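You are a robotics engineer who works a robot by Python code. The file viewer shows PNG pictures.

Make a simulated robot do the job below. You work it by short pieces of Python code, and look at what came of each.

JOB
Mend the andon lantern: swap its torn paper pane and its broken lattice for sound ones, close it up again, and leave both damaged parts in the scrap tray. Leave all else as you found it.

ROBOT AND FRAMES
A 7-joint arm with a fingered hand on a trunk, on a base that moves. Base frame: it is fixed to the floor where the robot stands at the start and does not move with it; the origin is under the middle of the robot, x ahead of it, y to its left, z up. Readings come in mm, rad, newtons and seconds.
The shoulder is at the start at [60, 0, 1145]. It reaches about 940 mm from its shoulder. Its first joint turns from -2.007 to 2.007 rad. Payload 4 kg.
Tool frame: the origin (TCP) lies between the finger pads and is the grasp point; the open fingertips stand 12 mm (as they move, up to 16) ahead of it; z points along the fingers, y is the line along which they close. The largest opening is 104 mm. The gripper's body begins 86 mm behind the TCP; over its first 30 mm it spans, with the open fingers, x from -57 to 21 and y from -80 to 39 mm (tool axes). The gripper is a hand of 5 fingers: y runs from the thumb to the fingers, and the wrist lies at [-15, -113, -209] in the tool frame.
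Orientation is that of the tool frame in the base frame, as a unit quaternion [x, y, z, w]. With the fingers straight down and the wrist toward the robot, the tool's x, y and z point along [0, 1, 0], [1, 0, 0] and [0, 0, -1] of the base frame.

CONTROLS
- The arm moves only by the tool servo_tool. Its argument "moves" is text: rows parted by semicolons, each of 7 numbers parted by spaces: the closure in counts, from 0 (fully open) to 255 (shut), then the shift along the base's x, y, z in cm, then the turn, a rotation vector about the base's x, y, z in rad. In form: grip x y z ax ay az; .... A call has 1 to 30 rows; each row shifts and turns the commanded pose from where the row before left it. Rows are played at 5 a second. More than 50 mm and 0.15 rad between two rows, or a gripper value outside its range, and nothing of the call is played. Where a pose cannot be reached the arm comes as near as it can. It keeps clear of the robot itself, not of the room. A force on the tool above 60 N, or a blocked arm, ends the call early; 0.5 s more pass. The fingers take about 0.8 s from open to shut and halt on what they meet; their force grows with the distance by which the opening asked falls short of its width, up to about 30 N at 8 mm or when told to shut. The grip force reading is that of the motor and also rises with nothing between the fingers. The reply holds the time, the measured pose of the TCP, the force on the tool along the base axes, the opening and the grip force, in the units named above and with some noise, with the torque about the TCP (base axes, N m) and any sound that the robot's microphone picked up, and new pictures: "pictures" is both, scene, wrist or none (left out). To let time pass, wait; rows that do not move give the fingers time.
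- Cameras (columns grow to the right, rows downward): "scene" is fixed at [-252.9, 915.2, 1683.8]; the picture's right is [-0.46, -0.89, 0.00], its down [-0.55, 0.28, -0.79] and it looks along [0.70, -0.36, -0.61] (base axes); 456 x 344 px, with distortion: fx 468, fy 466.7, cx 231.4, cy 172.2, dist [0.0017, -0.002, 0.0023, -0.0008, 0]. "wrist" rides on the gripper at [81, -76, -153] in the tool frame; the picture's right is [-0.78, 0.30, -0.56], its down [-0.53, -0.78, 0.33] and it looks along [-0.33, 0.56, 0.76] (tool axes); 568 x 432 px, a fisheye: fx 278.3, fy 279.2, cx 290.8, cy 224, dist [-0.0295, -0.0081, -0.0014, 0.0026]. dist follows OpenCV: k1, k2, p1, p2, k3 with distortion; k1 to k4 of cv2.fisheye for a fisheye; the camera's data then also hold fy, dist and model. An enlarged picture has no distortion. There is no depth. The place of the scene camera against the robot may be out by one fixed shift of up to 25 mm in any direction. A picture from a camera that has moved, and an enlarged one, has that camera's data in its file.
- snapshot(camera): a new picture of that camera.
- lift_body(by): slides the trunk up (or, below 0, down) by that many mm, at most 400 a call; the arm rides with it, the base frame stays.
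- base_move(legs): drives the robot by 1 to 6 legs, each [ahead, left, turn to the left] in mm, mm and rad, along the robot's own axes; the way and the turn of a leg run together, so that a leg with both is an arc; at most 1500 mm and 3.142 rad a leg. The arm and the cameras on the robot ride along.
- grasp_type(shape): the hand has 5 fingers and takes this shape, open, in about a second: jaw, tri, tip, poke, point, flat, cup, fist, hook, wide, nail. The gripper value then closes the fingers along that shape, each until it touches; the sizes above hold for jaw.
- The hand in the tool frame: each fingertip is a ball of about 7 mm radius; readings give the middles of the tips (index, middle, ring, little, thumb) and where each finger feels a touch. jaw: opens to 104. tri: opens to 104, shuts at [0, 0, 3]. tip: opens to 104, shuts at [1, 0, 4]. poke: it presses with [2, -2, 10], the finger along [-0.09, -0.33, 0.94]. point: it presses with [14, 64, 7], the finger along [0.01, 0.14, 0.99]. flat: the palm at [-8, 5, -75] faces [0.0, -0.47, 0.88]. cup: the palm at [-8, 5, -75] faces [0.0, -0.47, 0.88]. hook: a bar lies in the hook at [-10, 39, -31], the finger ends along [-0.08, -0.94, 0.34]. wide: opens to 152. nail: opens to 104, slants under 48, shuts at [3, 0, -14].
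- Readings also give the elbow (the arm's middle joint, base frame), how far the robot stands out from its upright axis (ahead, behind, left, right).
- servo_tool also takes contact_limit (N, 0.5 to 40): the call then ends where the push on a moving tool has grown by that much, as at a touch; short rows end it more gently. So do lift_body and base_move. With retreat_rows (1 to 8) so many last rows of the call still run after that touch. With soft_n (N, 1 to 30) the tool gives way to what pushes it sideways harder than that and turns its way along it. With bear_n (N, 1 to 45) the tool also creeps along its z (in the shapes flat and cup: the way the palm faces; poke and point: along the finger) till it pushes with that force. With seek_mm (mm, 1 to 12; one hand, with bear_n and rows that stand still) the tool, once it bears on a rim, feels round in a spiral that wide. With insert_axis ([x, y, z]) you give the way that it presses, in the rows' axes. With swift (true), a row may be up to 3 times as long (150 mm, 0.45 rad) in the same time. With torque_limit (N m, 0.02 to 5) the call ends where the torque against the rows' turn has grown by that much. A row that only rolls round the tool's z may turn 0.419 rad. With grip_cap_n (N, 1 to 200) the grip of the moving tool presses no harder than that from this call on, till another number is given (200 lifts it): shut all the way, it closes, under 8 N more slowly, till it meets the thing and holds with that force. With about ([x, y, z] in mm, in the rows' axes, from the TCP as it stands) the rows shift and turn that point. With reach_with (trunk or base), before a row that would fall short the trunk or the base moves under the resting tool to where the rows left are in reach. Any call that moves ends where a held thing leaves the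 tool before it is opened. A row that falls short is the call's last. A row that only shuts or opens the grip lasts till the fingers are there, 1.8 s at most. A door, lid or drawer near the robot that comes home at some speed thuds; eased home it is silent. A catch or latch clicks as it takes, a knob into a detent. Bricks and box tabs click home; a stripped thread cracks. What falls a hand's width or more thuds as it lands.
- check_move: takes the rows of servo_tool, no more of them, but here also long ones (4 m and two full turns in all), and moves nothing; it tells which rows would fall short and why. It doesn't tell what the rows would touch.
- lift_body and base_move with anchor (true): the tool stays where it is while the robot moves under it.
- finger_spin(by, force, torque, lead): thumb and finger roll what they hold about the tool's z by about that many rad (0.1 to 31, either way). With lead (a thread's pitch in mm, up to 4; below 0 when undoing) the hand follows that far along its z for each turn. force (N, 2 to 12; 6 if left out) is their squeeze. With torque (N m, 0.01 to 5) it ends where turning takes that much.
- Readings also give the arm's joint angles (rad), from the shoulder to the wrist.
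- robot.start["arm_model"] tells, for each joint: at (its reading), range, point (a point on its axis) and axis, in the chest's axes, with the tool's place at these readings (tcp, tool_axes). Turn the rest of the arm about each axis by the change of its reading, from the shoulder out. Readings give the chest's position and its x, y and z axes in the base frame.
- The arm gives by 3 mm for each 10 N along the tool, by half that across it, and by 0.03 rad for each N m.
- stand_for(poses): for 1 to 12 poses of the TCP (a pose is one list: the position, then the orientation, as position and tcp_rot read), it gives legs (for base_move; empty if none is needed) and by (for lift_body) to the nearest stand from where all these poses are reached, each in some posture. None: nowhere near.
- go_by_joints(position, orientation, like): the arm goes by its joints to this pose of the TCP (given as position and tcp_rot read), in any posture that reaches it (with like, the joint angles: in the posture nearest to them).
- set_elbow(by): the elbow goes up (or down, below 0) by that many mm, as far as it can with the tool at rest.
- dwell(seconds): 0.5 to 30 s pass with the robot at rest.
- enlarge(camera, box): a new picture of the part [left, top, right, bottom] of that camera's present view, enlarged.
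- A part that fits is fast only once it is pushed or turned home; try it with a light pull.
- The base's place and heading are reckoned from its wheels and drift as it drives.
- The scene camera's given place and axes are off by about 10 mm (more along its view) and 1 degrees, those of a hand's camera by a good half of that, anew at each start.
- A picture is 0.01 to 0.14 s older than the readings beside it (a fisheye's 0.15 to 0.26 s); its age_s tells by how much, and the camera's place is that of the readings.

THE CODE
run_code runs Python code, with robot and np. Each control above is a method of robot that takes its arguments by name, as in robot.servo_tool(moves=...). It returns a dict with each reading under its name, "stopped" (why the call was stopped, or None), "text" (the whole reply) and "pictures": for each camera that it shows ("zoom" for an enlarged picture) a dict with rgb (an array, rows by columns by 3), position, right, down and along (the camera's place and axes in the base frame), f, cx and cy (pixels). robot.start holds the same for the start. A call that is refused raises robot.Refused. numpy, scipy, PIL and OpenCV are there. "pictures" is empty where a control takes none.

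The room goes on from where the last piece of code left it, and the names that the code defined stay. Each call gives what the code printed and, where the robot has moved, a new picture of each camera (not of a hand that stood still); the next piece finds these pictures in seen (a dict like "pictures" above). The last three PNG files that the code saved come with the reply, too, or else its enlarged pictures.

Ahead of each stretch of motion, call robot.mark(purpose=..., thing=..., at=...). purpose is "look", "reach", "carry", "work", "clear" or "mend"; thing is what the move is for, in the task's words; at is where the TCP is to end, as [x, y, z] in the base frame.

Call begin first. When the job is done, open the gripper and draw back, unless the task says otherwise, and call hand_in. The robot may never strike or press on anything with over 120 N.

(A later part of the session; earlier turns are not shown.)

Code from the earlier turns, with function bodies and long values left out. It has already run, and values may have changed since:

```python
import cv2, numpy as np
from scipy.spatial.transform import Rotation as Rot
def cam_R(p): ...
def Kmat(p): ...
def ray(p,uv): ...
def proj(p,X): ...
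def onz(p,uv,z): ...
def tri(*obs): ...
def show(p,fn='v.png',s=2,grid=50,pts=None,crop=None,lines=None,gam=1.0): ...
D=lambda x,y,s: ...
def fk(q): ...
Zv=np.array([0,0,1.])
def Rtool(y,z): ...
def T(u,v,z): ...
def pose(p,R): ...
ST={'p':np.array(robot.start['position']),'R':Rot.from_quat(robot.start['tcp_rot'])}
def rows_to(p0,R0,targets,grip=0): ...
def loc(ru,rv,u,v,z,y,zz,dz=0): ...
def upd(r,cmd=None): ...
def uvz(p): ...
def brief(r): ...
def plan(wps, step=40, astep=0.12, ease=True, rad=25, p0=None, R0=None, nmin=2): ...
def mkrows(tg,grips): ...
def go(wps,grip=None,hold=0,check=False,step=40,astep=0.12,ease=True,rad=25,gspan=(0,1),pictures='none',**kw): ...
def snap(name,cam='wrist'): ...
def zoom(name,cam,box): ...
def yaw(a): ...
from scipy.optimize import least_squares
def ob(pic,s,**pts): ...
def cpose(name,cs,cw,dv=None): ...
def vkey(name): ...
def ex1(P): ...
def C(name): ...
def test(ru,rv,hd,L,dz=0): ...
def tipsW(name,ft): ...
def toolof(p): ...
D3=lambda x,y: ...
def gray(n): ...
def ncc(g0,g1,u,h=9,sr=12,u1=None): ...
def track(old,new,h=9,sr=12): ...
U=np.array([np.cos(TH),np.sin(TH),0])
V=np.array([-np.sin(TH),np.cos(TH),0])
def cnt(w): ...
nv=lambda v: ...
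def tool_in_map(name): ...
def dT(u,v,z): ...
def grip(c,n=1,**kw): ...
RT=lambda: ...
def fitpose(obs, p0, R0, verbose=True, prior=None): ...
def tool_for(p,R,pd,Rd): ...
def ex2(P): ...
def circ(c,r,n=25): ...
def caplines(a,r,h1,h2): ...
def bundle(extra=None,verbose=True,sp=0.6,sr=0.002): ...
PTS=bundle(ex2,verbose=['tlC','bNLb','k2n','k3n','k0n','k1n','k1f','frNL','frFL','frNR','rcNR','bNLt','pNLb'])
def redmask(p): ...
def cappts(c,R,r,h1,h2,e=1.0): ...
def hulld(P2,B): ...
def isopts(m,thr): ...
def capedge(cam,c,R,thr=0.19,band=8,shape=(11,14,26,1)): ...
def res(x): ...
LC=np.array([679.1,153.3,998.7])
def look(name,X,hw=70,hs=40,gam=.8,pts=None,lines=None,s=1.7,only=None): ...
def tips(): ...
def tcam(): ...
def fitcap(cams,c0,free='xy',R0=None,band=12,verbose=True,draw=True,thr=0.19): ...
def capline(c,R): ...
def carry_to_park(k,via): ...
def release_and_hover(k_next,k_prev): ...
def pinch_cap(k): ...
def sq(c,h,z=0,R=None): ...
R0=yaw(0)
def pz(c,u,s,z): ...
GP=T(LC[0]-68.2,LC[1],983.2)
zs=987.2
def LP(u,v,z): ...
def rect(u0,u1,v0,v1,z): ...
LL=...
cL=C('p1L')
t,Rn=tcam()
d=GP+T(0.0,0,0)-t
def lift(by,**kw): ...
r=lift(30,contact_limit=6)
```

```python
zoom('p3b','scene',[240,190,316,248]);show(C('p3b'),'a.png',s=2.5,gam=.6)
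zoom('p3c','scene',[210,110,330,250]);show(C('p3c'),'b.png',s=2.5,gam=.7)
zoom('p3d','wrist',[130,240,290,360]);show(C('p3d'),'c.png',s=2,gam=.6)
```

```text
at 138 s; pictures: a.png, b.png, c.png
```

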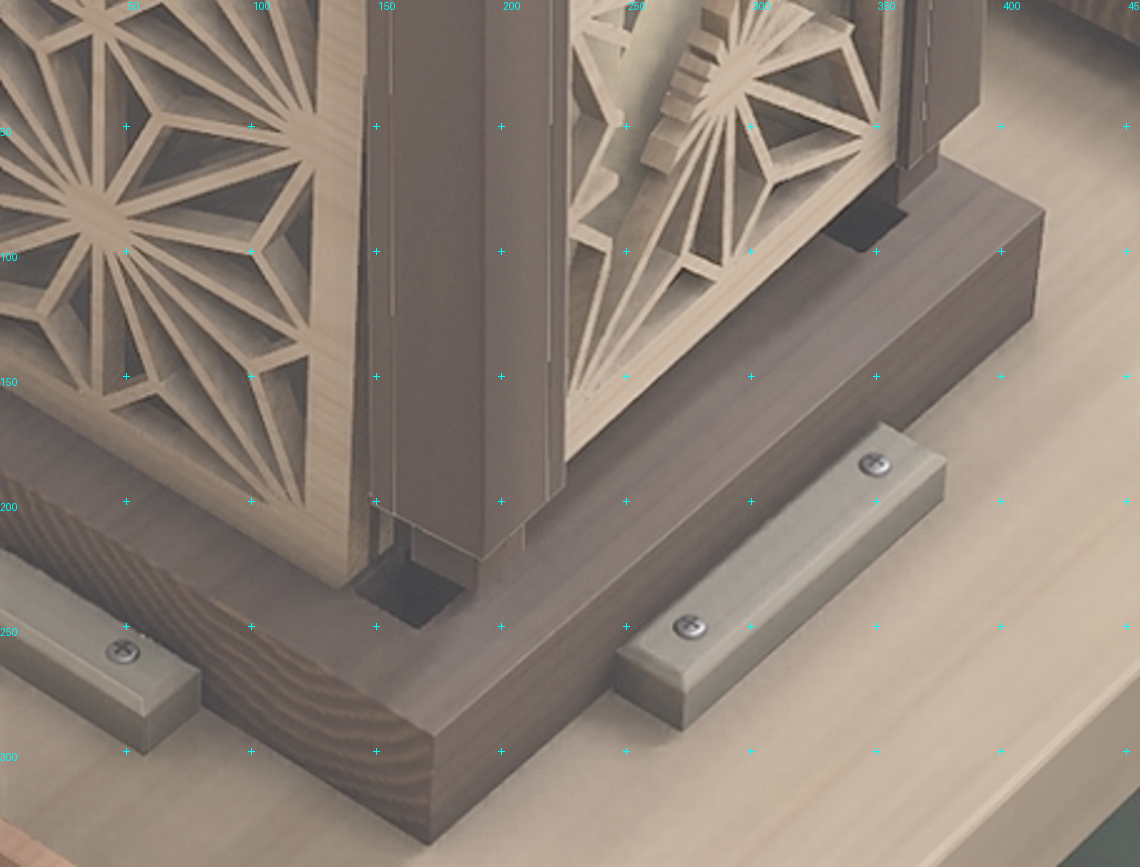

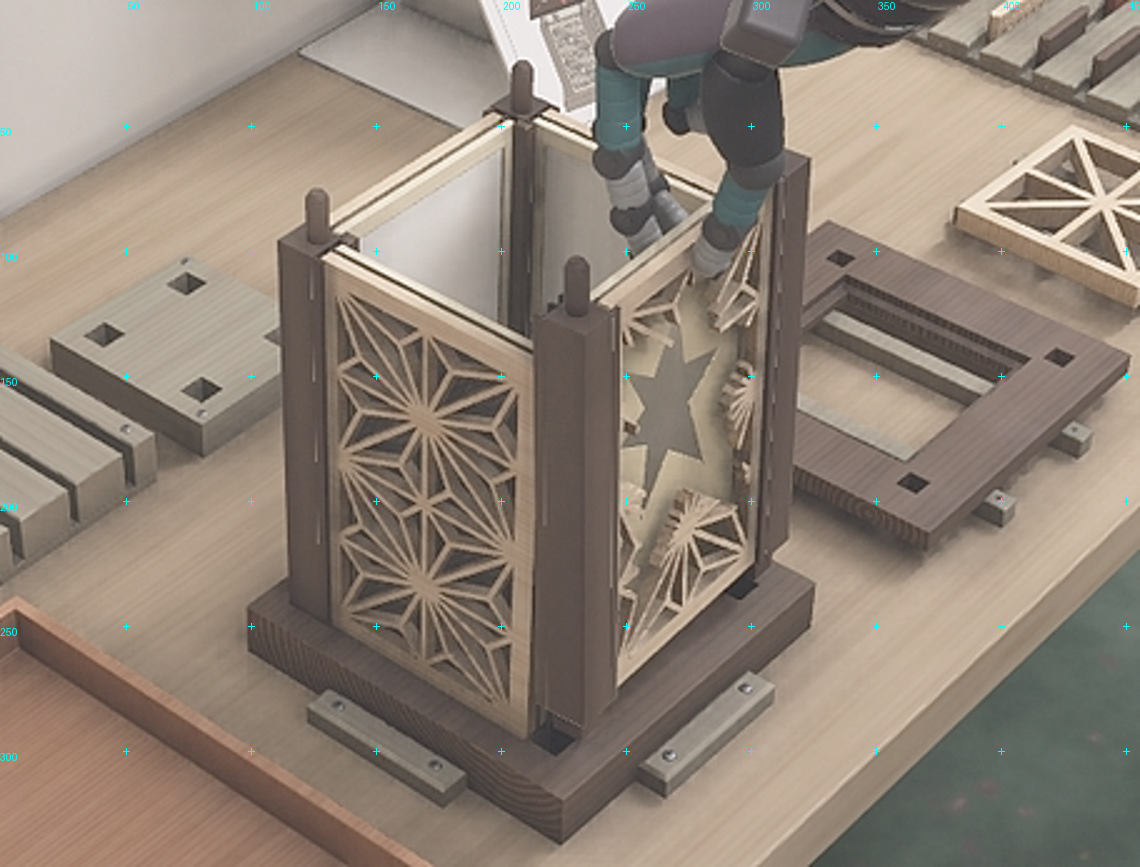

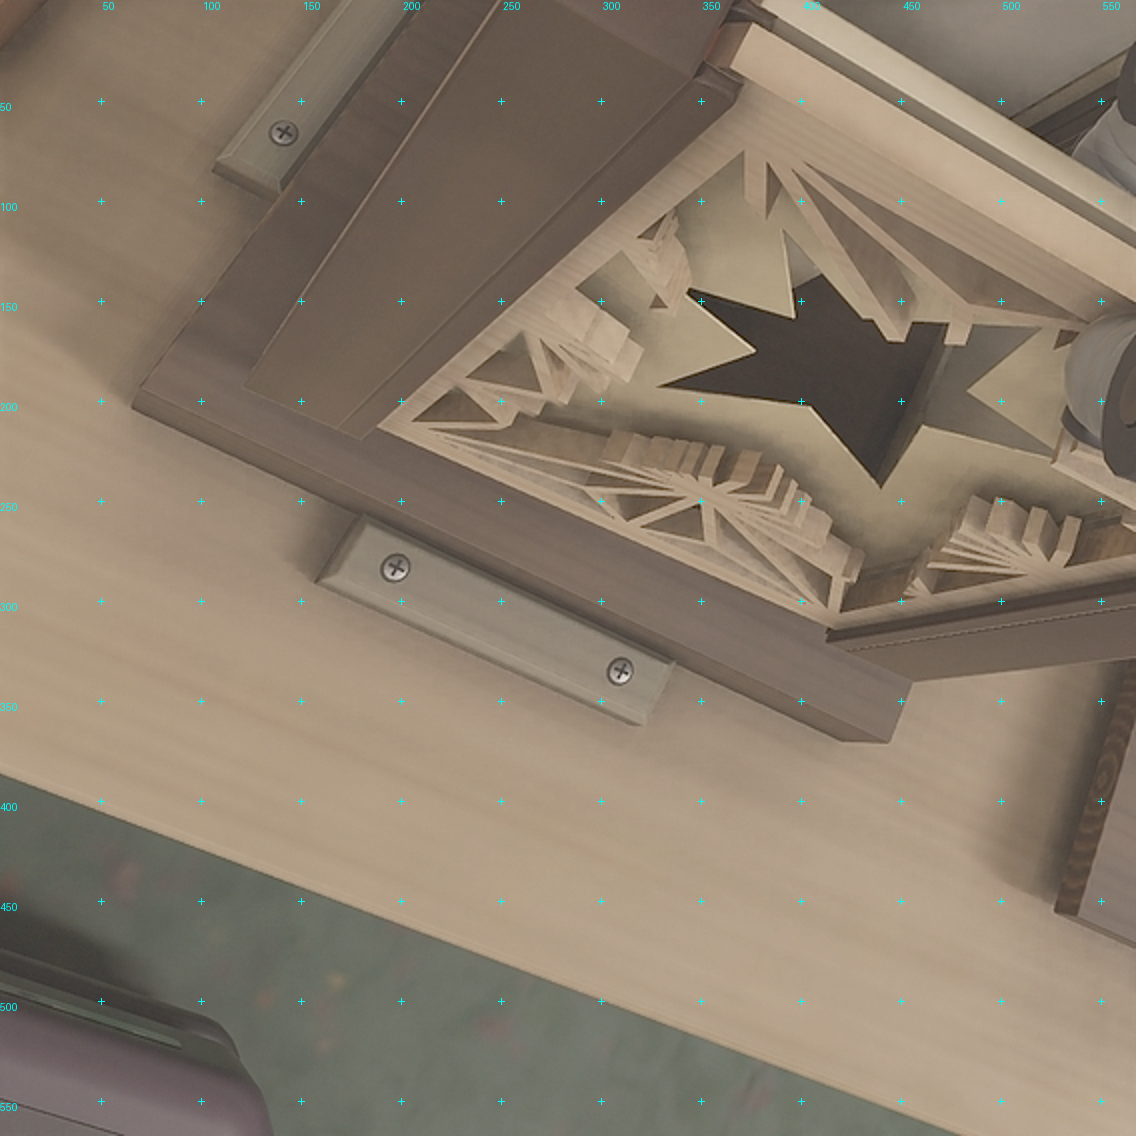

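```python
def refine(cam,obs,sp=1.5,sr=0.004,verbose=True):
    # obs: (world point, uv); returns pose correction (about the camera's place)
    def mk(x):
        c=dict(cam);c['position']=np.array(cam['position'])+x[:3];Rn=Rot.from_rotvec(x[3:]).as_matrix()@cam_R(cam).T;c['right'],c['down'],c['along']=Rn.T;return c
    Xs=np.array([o[0] for o in obs]);us=np.array([o[1] for o in obs])
    s=least_squares(lambda x:np.r_[(np.array(proj(mk(x),Xs)).reshape(-1,2)-us).ravel()/0.5,x[:3]/sp,x[3:]/sr],np.zeros(6),x_scale=[1,1,1,.002,.002,.002])
    if verbose: print('refine',uvz(s.x[:3]),s.x[3:],np.round(s.fun[:-6]*0.5,1))
    return mk(s.x),s.x
def corr(cam,x):
    c=dict(cam);c['position']=np.array(cam['position'])+x[:3];Rn=Rot.from_rotvec(x[3:]).as_matrix()@cam_R(cam).T;c['right'],c['down'],c['along']=Rn.T;return c
def rel(X): return uvz(X)-[LC[0],LC[1],0]
for k in ['sN1','sN2','sL1','sL2','bNLb','bNLt','pNLb','bFLt']: print(k,rel(PTS[k]))
cw,xw=refine(C('p3d'),[(PTS['sN1'],D(396,568,2)),(PTS['sN2'],D(621,671,2)),(PTS['sL2'],D(284,132,2)),(PTS['bNLb'],D(132,407,2))])
cs,xs=refine(C('p3b'),[(PTS['sN1'],D(690,627,2.5)),(PTS['sN2'],D(876,465,2.5)),(PTS['sL2'],D(122,651,2.5)),(PTS['bNLb'],D(428,846,2.5)),(PTS['bNLt'],D(433,735,2.5))],sp=1,sr=0.001)
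zb=uvz(PTS['bNLt'])[2]
print('mortise NL',[rel(onz(cs,D(*u,2.5),zb)) for u in [(357,594),(420,630),(466,590),(404,548)]])
print('mortise NR',[rel(onz(cs,D(*u,2.5),zb)) for u in [(863,254),(908,215)]],'base NR',rel(onz(cs,D(1046,212,2.5),zb)))
for n,a_,b_ in [('NL foot corner',(483,560),(244,385)),('NL lip',(565,487),(362,439)),('NR lip',(908,169),(826,640)),('NR corner',(979,104),(918,684))]:
    X_,e=tri((cs,D(*a_,2.5)),(cw,D(*b_,2)));print(n,rel(X_),e,rel(onz(cs,D(*a_,2.5),815.5)),rel(onz(cw,D(*b_,2),815.5)))
cwt=corr(C('p3w'),xw);cst=corr(C('p3s'),xs)
for n,a_,b_ in [('NL top corner',(325,463),(183,333)),('NL peg',(326,338),(375,235)),('NR top corner',(710,169),(1058,790))]:
    X_,e=tri((cst,D(*a_,2)),(cwt,D(*b_,2)));print(n,rel(X_),e,rel(onz(cst,D(*a_,2),1016.4)))
show(C('p3b'),'a.png',s=7,crop=(120,170,250,270),gam=.45,grid=10);show(C('p3b'),'b.png',s=7,crop=(300,10,430,120),gam=.45,grid=10)
zoom('p3e','wrist',[195,185,255,245]);show(C('p3e'),'c.png',s=1.7,gam=.5)
```

```text
sN1 [-100.063   28.561  771.171]
sN2 [-100.123  -27.456  771.216]
sL1 [ 28.044 100.273 771.191]
sL2 [-27.998 100.388 771.196]
bNLb [-91.545  91.85  759.155]
bNLt [-91.524  91.672 786.328]
pNLb [-77.409  77.907 786.772]
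bFLt [ 91.612  91.729 786.323]
refine [ 0.302 -0.31  -1.525] [-0.001 -0.     0.001] [-0.2 -0.2 -0.   0.  -0.2  0.1  0.3  0.1]
refine [-0.156 -0.21  -0.262] [-0.  0.  0.] [-0.1 -0.  -0.5 -0.4  0.1  0.2  0.1 -0.2  0.4  0.3]
mortise NL [array([-59.641,  73.501, 786.328]), array([-73.606,  73.119, 786.328]), array([-73.464,  59.978, 786.328]), array([-58.588,  58.981, 786.328])]
mortise NR [array([-73.685, -58.559, 786.328]), array([-73.56 , -73.042, 786.328])] base NR [-92.499 -90.809 786.328]
NL foot corner [-88.275  76.094 815.23 ] [0.3, 0.3] [-88.774  76.203 815.5  ] [-88.011  76.254 815.5  ]
NL lip [-87.69   52.358 815.056] [0.3, 0.3] [-88.237  52.628 815.5  ] [-87.509  52.529 815.5  ]
NR lip [-83.595 -54.45  815.818] [0.5, 0.5] [-83.796 -55.091 815.5  ] [-83.124 -54.265 815.5  ]
NR corner [-82.71  -79.281 814.963] [0.1, 0.1] [-82.953 -78.647 815.5  ] [-82.909 -79.116 815.5  ]
NL top corner [ -78.836   78.077 1012.911] [1.0, 1.0] [ -80.416   81.644 1016.4  ]
NL peg [ -68.193   66.875 1037.491] [0.2, 0.2] [ -49.821   42.801 1016.4  ]
NR top corner [ -53.624 -110.788  989.153] [1.2, 1.2] [ -76.135  -76.299 1016.4  ]
at 138 s; pictures: a.png, b.png, c.png
```

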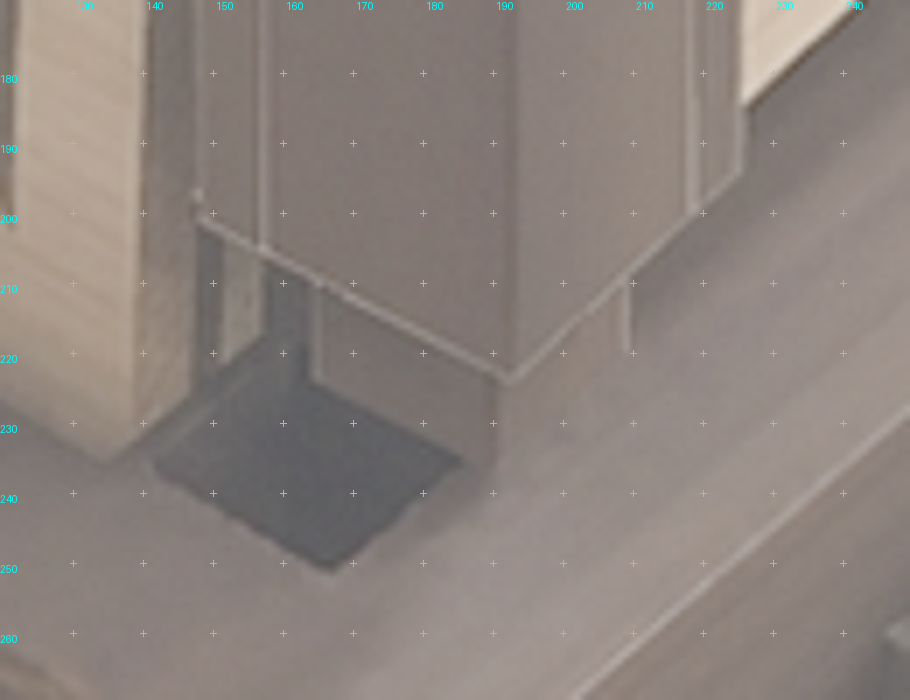

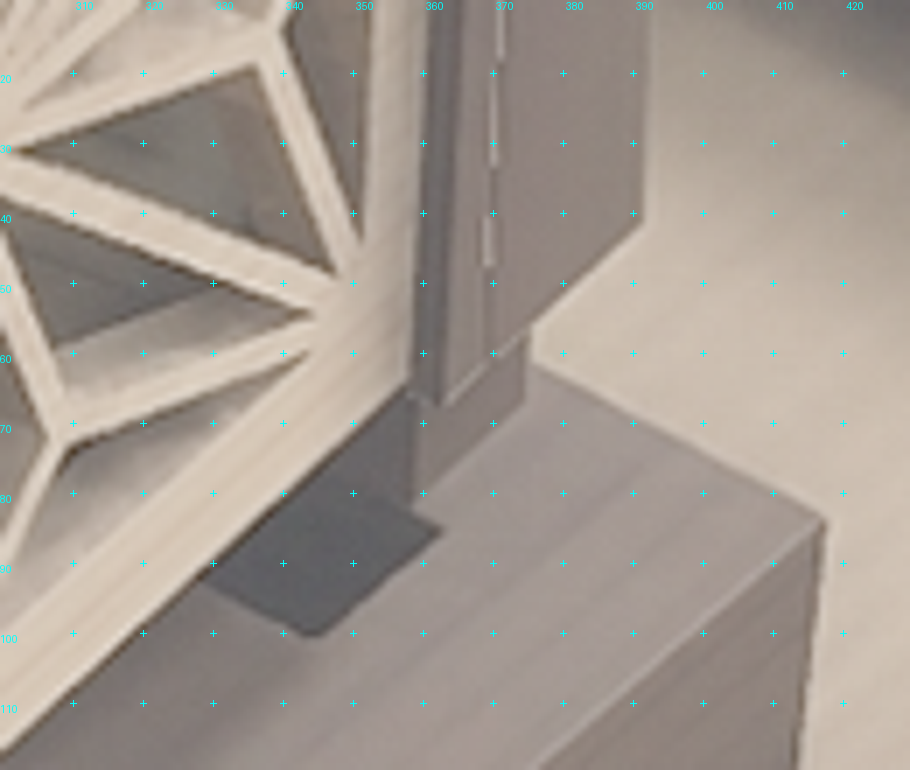

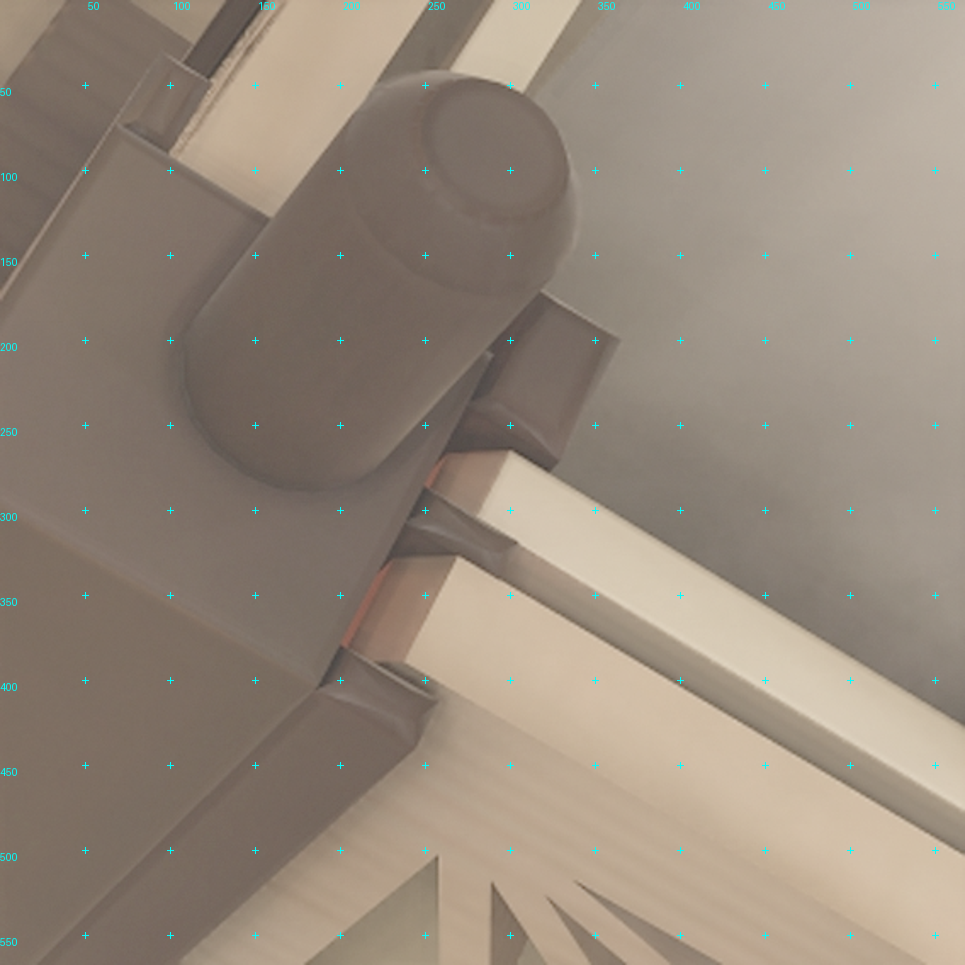

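```python
robot.mark(purpose='mend',thing='two near posts, back into the base',at=list(GP))
def rot(pu=0,pv=0,pz_=0): return Rot.from_rotvec(np.radians(pu)*U+np.radians(pv)*V+np.radians(pz_)*Zv)
Rm=rot(0.4,-2.1,-1.3)*ST['cR']
r=go([(ST['cp'],Rm)],step=2,astep=0.007,ease=False,hold=3);print(r['fingertips'])
def feet(tag):
    zoom(tag+'b','scene',[240,190,316,248]);show(C(tag+'b'),'a.png',s=2.5,gam=.55)
    zoom(tag+'d','wrist',[125,230,295,365]);show(C(tag+'d'),'b.png',s=2,gam=.6)
    zoom(tag+'t','scene',[250,118,320,172]);show(C(tag+'t'),'c.png',s=2,gam=.6)
feet('m1')
```

```text
t 139.9 stop None uvz [ 612.343  154.049 1014.2  ] err [ 0.408  0.1   -2.084] [-0.002  0.001 -0.   ] F [-0.418 -0.274 -1.   ] Tq [0.   0.   0.01] w 5.4 ff 3.2 q [-0.155, 0.208, -0.23, 2.382, -0.517, -0.143, 0.513] chest [114.9, 205.3, 1173.2]
{'mean force': [-0.22, -0.09, -1.46], 'touch': [[9.6, 3.8, 4.1], [-9.5, 3.4, 3.7], None, None, [-0.3, -8.6, 4.3]], "joints allow a turn about the tool's z of": [0.0, 0.0]}
[[9.7, 9.1, 4.3], [-8.8, 10.4, 3.8], [-25.0, -6.2, -59.8], [-36.5, -6.9, -65.8], [-0.3, -13.1, 3.8]]
at 140 s; pictures: scene, wrist, a.png, b.png, c.png
```

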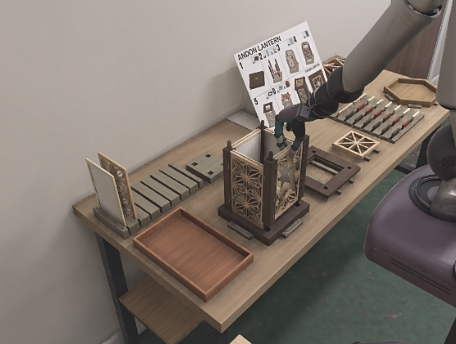

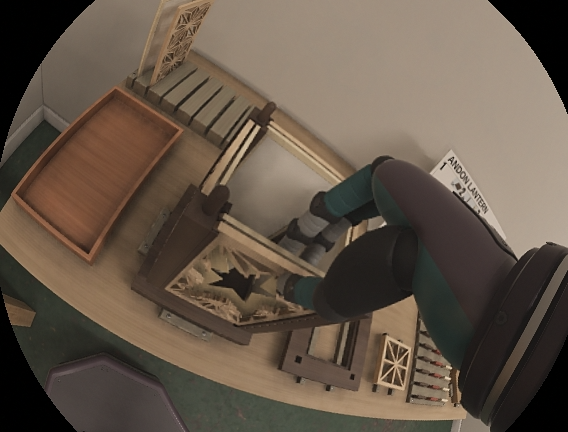

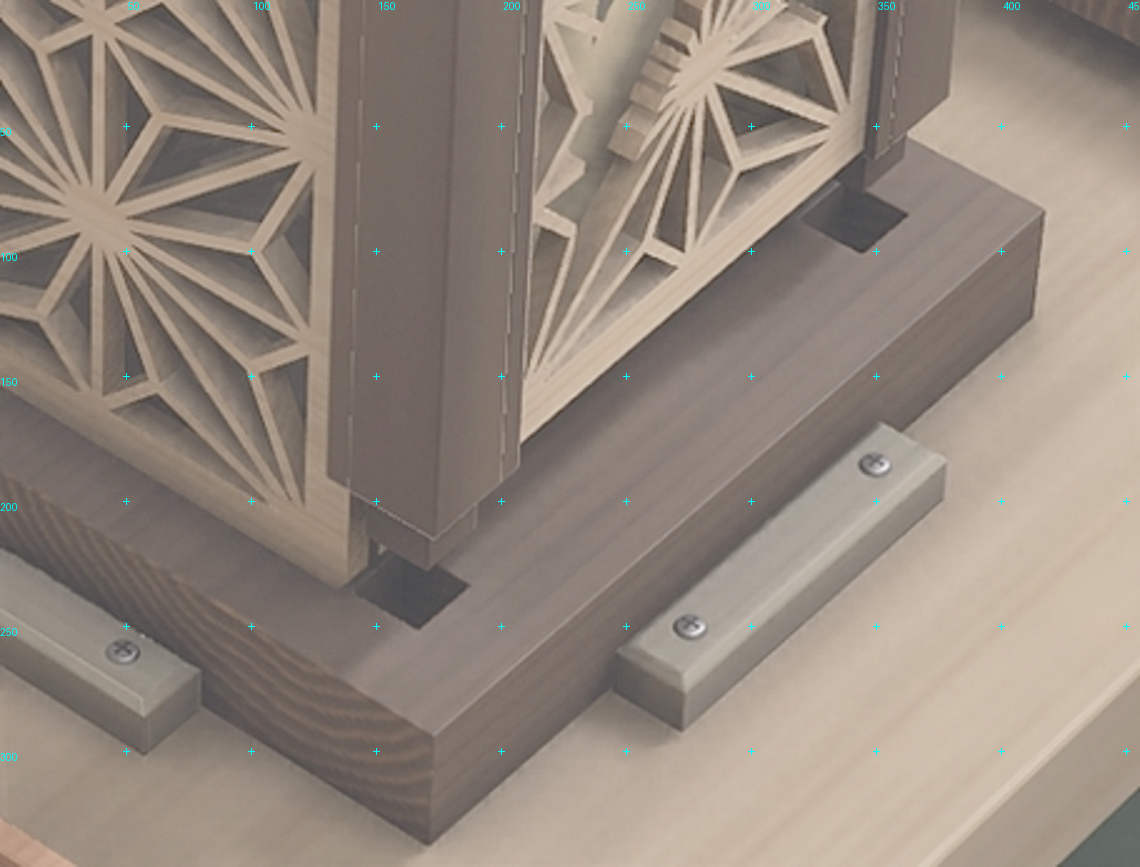

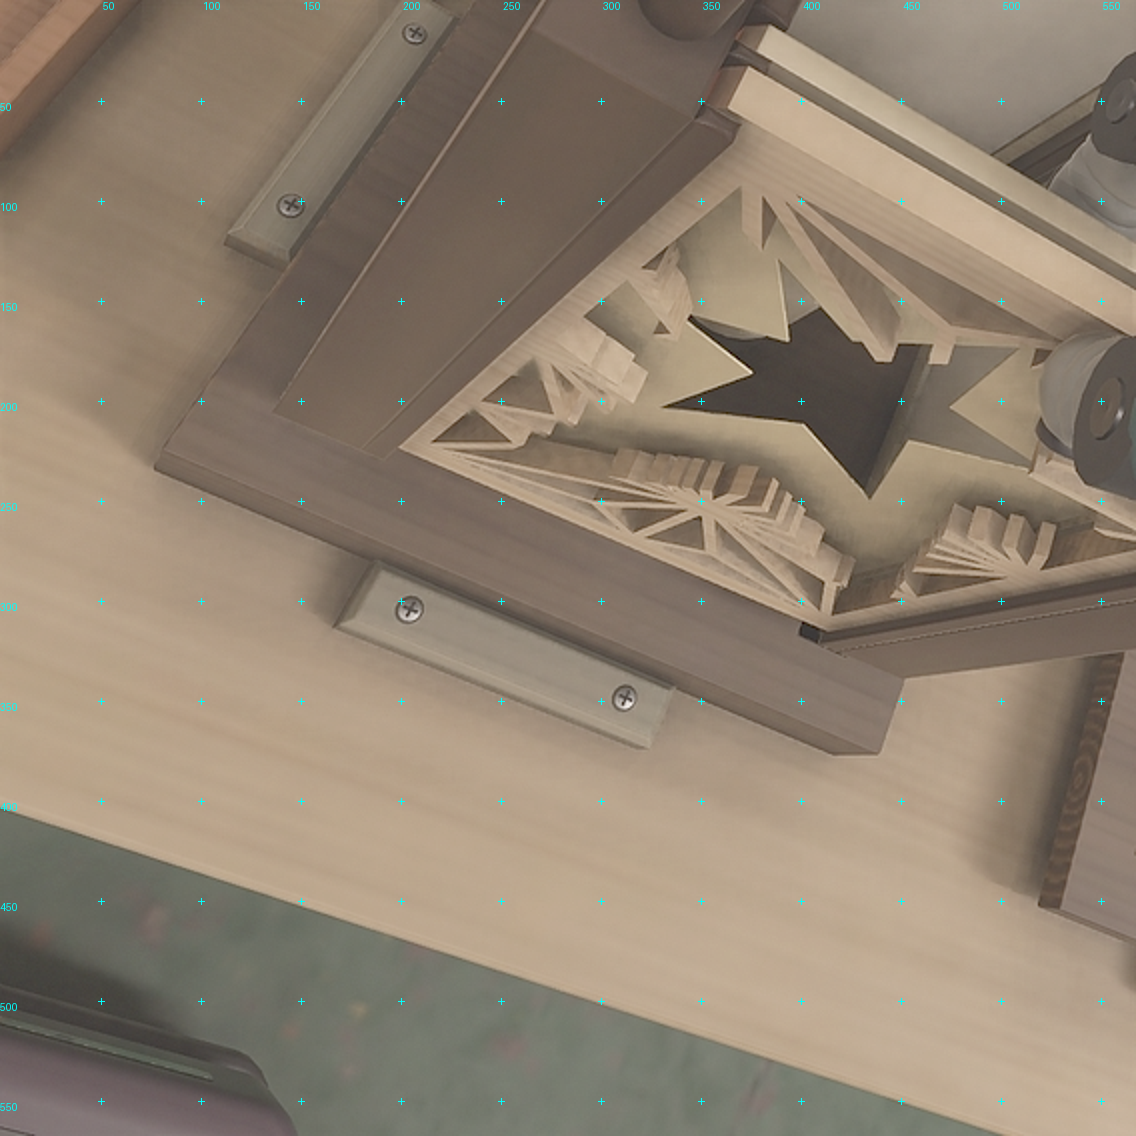

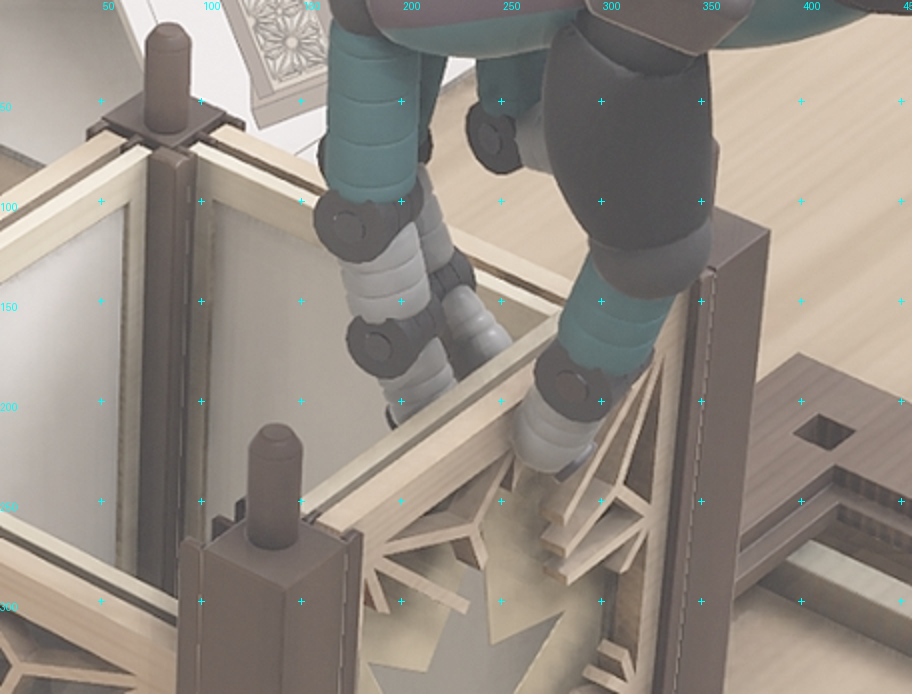

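```python
def autorefine(name,keys,ref,verbose=True,**kw):
    # find landmark screws by projecting and matching a warped patch from a reference picture
    cam=C(name);obs=[]
    for k in keys:
        rc=ref[k];X=PTS[k];e=1.0
        P3=np.array([X,X+U*3,X+V*3]);a=proj(rc,P3).astype(np.float32);b=proj(cam,P3).astype(np.float32)
        if not(12<b[0,0]<cam['rgb'].shape[1]-12 and 12<b[0,1]<cam['rgb'].shape[0]-12): continue
        g0=cv2.warpAffine(cv2.cvtColor(rc['rgb'],cv2.COLOR_RGB2GRAY).astype(np.float32),cv2.getAffineTransform(a,b),cam['rgb'].shape[1::-1])
        h=int(max(5,np.linalg.norm(b[1]-b[0])*2))
        q,v=ncc(g0,cv2.cvtColor(cam['rgb'],cv2.COLOR_RGB2GRAY).astype(np.float32),b[0],h=h,sr=10)
        if v>0.7: obs.append((X,q))
        else: print('miss',k,v)
    return refine(cam,obs,verbose=verbose,**kw)
cw1,xw1=refine(C('m1d'),[(PTS['sN1'],D(410,610,2)),(PTS['sN2'],D(624,698,2)),(PTS['sL2'],D(291,205,2)),(PTS['sL1'],D(414,34,2)),(PTS['bNLb'],D(154,467,2))])
cs1=corr(C('m1b'),xs);XS=xs
for n,a_,b_ in [('NL foot corner',(435,540),(274,411)),('NL lip',(520,467),(386,459)),('NR lip',(876,160),(817,643))]:
    X_,e=tri((cs1,D(*a_,2.5)),(cw1,D(*b_,2)));print(n,rel(X_),e,rel(onz(cs1,D(*a_,2.5),816.3)),rel(onz(cw1,D(*b_,2),816.3)))
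print(rel(onz(cs1,D(949,96,2.5),816.3)))
cst=corr(C('m1t'),xs)
print('tops',rel(onz(cst,D(286,588,2),1016)),rel(onz(cst,D(770,232,2),1017)),rel(onz(cw1,D(536,27,2),1016)),rel(tri((cst,D(286,588,2)),(cw1,D(536,27,2)))[0]))
vl=lambda u,v,z0,z1:[LP(u,v,z0),LP(u,v,z1)]
Ln=[vl(-77.5,77.7,786.3,860),vl(-77.5,-77.5,786.3,860),rect(-77.5,-58.8,77.7,58.8,816.3),rect(-77.5,-58.8,-77.5,-58.8,816.3),rect(-73.3,-58.8,73.3,58.8,786.3),rect(-73.3,-58.8,-73.3,-58.8,786.3)]
show(cs1,'a.png',s=7,crop=(120,170,250,270),gam=.45,grid=0,lines=Ln);show(cs1,'b.png',s=7,crop=(300,10,430,120),gam=.45,grid=0,lines=Ln);show(cw1,'c.png',s=2,gam=.5,grid=0,lines=Ln)
```

```text
refine [-0.345 -0.282 -0.489] [-0.001 -0.002  0.002] [-0.6 -0.4  0.  -0.2 -0.3  0.2  0.4 -0.5  0.5  0.8]
NL foot corner [-80.844  78.042 816.108] [1.0, 1.0] [-80.018  78.483 816.3  ] [-81.758  77.62  816.3  ]
NL lip [-80.581  54.126 816.198] [0.9, 0.9] [-79.764  54.523 816.3  ] [-81.426  53.721 816.3  ]
NR lip [-79.486 -51.987 817.206] [0.6, 0.6] [-78.427 -52.489 816.3  ] [-79.804 -52.707 816.3  ]
[-77.961 -76.053 816.3  ]
tops [ -79.784   78.495 1016.   ] [ -79.092  -74.131 1017.   ] [ -79.025   77.862 1016.   ] [ -78.997   77.798 1015.412]
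at 140 s; pictures: a.png, b.png, c.png
```

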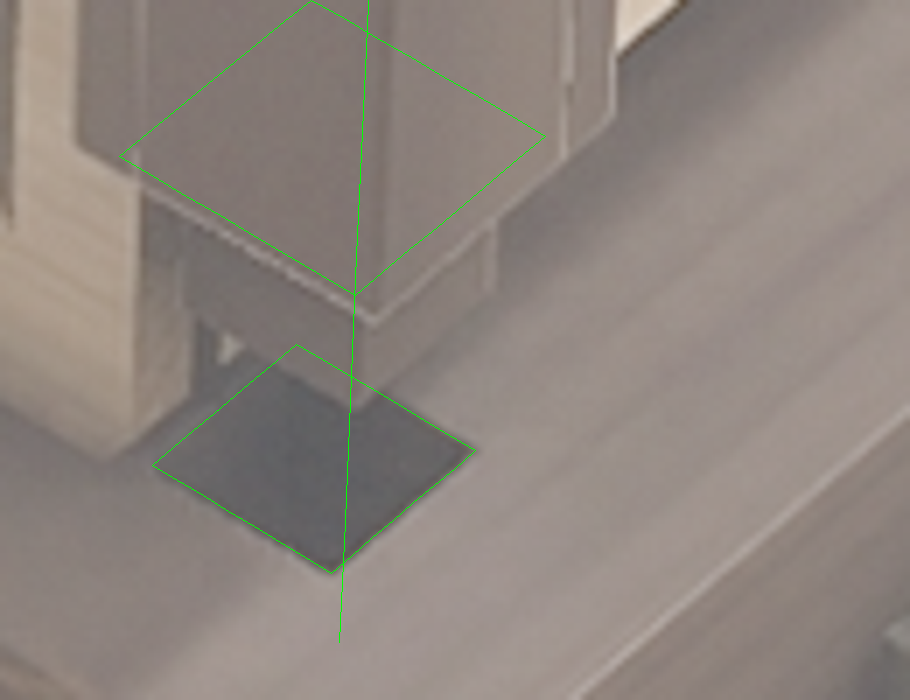

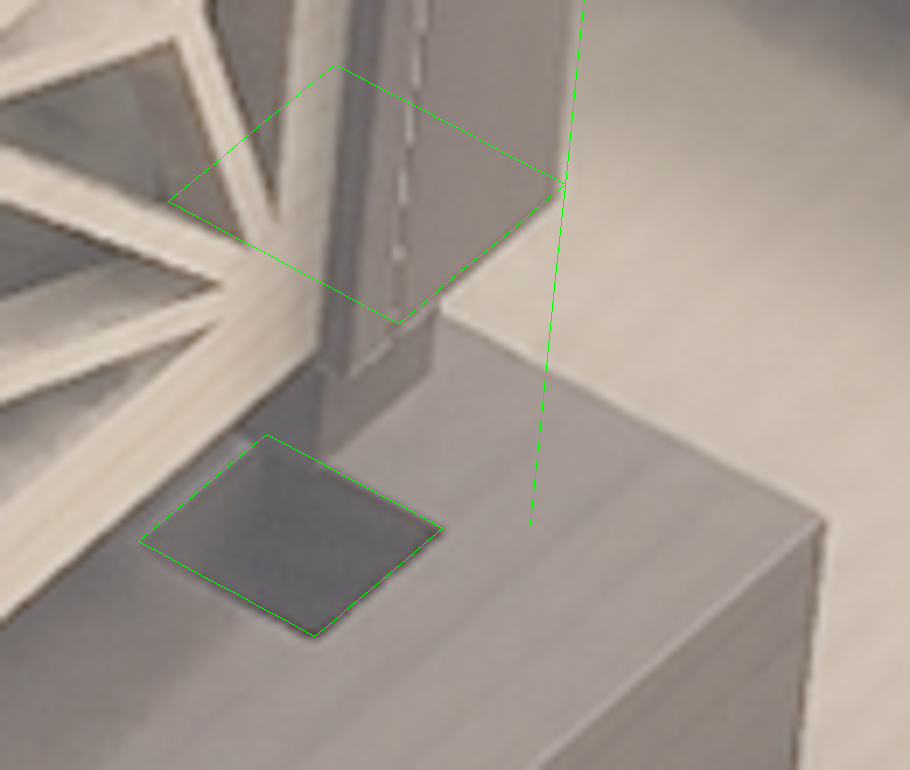

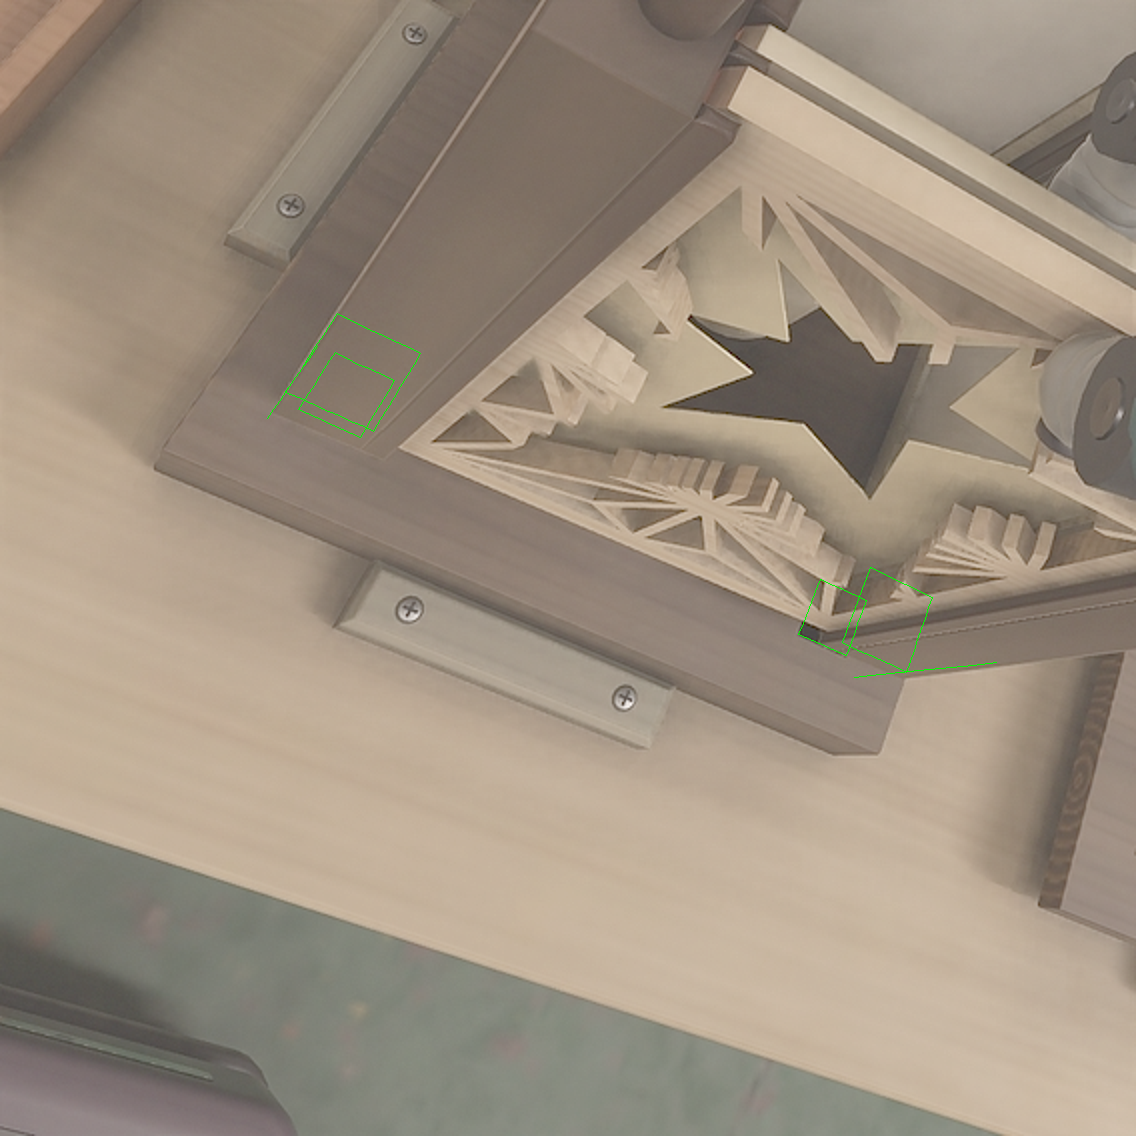

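```python
Rm=rot(0,-0.45,-0.45)*ST['cR']
r=go([(dT(1.1,-0.7,0),Rm)],step=0.6,astep=0.004,ease=False,hold=0);print(r['fingertips'])
r=lift(-11,contact_limit=2.5);print(r['fingertips'])
feet('m2')
zf=816.3-11
Ln=[rect(-77.5,-58.8,77.7,58.8,zf),rect(-77.5,-58.8,-77.5,-58.8,zf),rect(-73.3,-58.8,73.3,58.8,786.3),rect(-73.3,-58.8,-73.3,-58.8,786.3)]
cs2=corr(C('m2b'),XS)
REF={k:cw1 for k in ['sN1','sN2','sL1','sL2']}
cw2,xw2=autorefine('m2d',['sN1','sN2','sL1','sL2'],REF)
show(cs2,'a.png',s=7,crop=(120,170,250,270),gam=.45,grid=0,lines=Ln);show(cs2,'b.png',s=7,crop=(300,10,430,120),gam=.45,grid=0,lines=Ln);show(cw2,'c.png',s=2,gam=.5,grid=0,lines=Ln)
```

```text
t 141.0 stop None uvz [ 615.301  153.407 1013.2  ] err [ 2.266  0.158 -3.084] [-0.     0.    -0.001] F [ 0.598 -0.11  -1.7  ] Tq [-0.003 -0.009  0.   ] w 5.2 ff 3.7 q [-0.204, 0.216, -0.281, 2.386, -0.468, -0.164, 0.478] chest [114.9, 205.3, 1173.2]
{'touch': [[9.1, 4.6, 3.7], [-10.2, 4.0, 3.0], None, None, [0.1, -7.5, 4.1]], "joints allow a turn about the tool's z of": [0.0, 0.0]}
[[9.7, 9.1, 4.3], [-8.8, 10.4, 3.8], [-25.0, -6.2, -59.8], [-36.5, -6.9, -65.8], [-0.3, -13.1, 3.8]]
t 142.7 stop None uvz [ 612.466  152.623 1001.8  ] err [-0.569 -0.626 -3.484] [-0.     0.    -0.001] F [ 0.376 -0.136 -0.9  ] Tq [ 0.006 -0.013 -0.02 ] w 5.2 ff 3.0 q [-0.182, 0.22, -0.255, 2.388, -0.424, -0.168, 0.435] chest [113.8, 206.6, 1164.2]
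{'touch': [[8.7, 3.7, 3.9], [-8.8, 5.1, 2.9], None, None, [0.3, -7.6, 4.1]]}
[[9.7, 9.1, 4.3], [-8.9, 11.3, 4.2], [-25.0, -6.2, -59.8], [-36.5, -6.9, -65.8], [-0.3, -13.1, 3.8]]
refine [ 0.275 -0.827 -0.196] [-0.002 -0.001  0.001] [ 0.1 -0.1 -0.  -0.   0.  -0.1 -0.1  0.2]
at 143 s; pictures: scene, wrist, a.png, b.png, c.png
```

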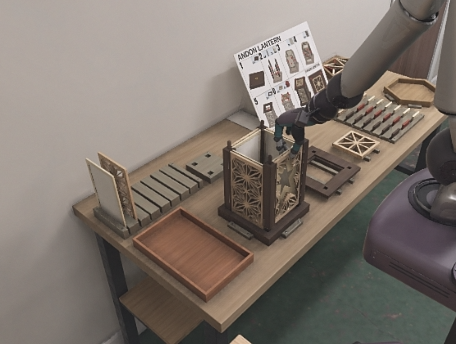

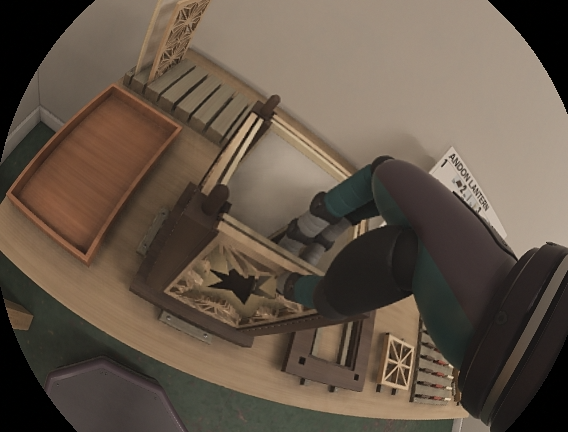

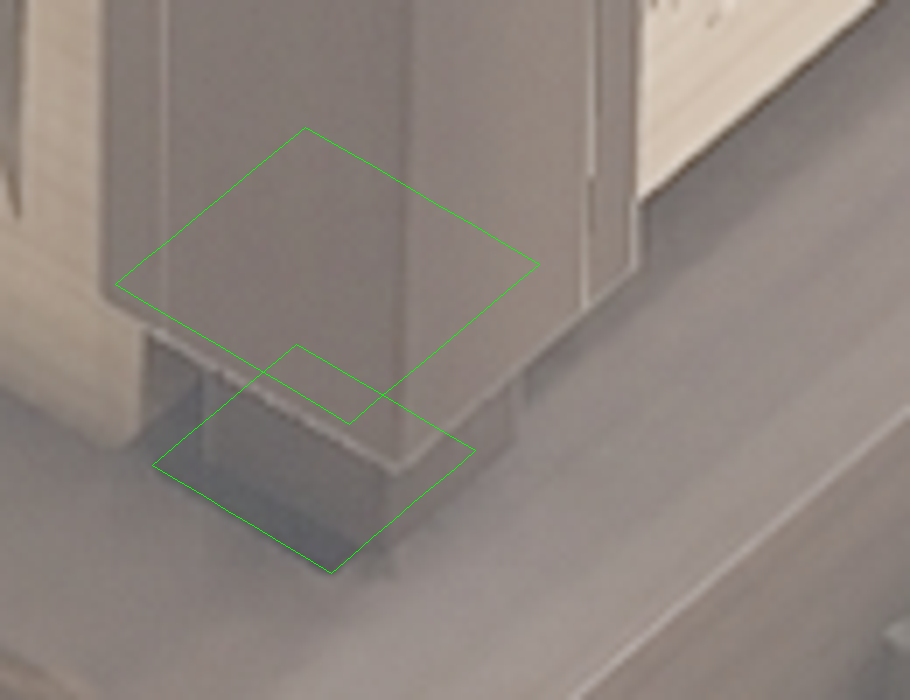

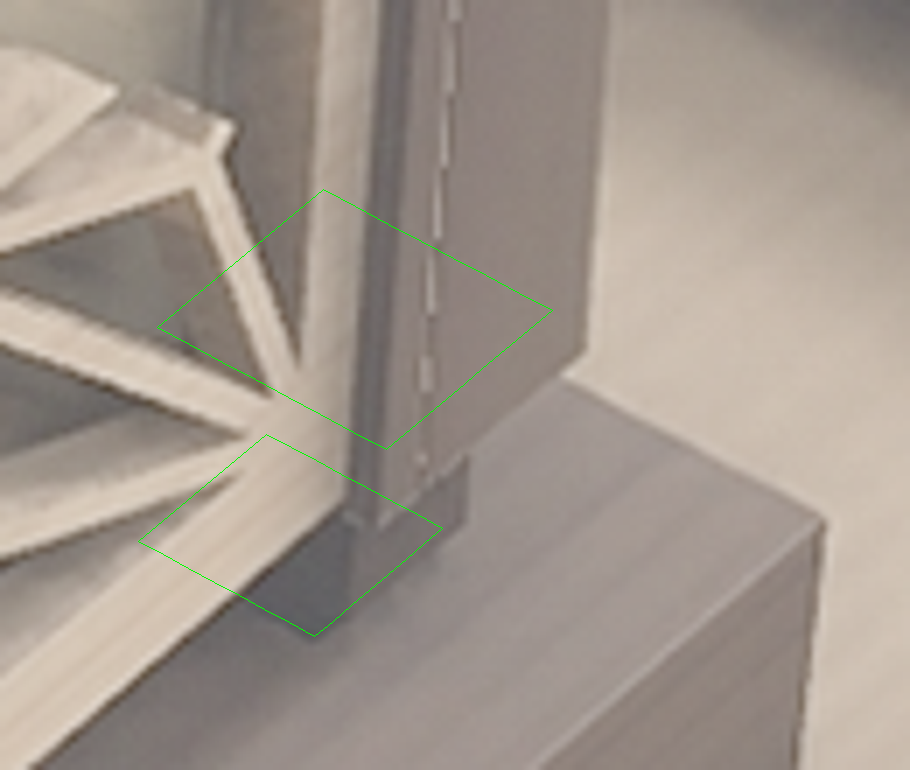

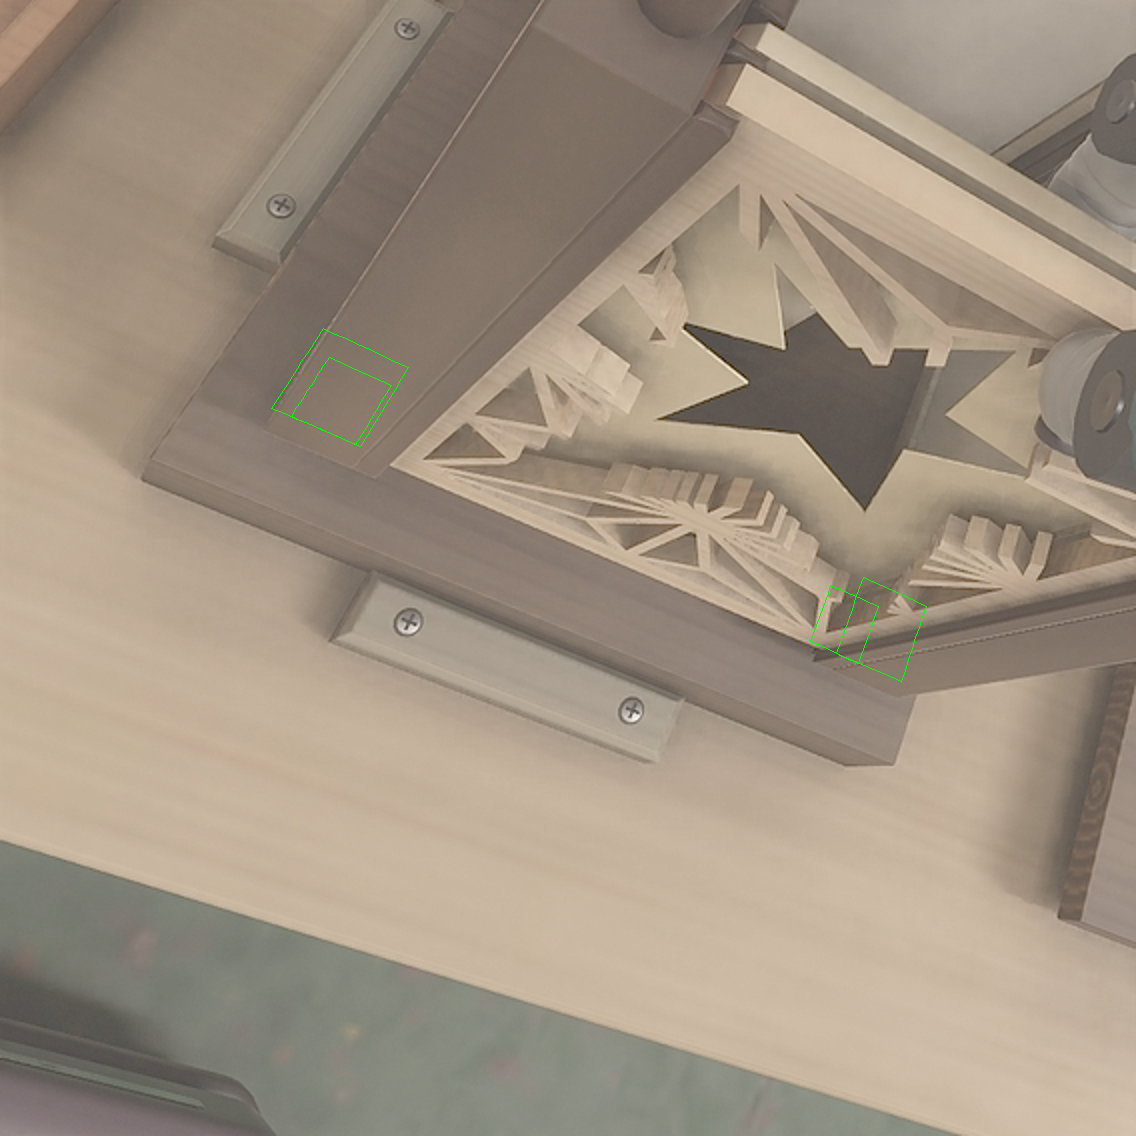

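```python
Dc=lambda x,y,crop,s:(crop[0]+x/s-.5,crop[1]+y/s-.5)
cA=(120,170);cB=(300,10)
for n,a_,b_ in [('NL foot corner',Dc(398,472,cA,7),(268,429)),('NL lip',Dc(637,266,cA,7),(377,477)),('NR lip',Dc(378,528,cB,7),(813,660))]:
    X_,e=tri((cs2,a_),(cw2,D(*b_,2)));print(n,rel(X_),e,rel(onz(cs2,a_,805)),rel(onz(cw2,D(*b_,2),805)))
print(rel(onz(cs2,Dc(587,352,cB,7),805)))
print('top',rel(onz(cw2,D(533,25,2),1004.3)),rel(onz(cw2,D(696,113,2),1004.3)))
cst=corr(C('m2t'),XS)
Lt=[rect(-77.5,-58.8,77.7,58.8,1004.8),rect(-77.5,-58.8,-77.5,-58.8,1004.8)]
show(cst,'a.png',s=2.5,gam=.6,lines=Lt)
zoom('m2c','scene',[215,130,315,250]);show(C('m2c'),'b.png',s=2.5,gam=.6)
```

```text
NL foot corner [-80.576  76.184 802.011] [0.2, 0.2] [-82.223  78.67  805.   ] [-81.352  76.142 805.   ]
NL lip [-80.996  52.817 803.009] [0.2, 0.2] [-82.033  54.556 805.   ] [-81.57   52.894 805.   ]
NR lip [-80.206 -54.68  802.786] [0.1, 0.1] [-81.463 -52.463 805.   ] [-80.762 -53.875 805.   ]
[-81.521 -75.937 805.   ]
top [ -76.995   78.081 1004.3  ] [ -76.509   59.376 1004.3  ]
at 143 s; pictures: a.png, b.png
```

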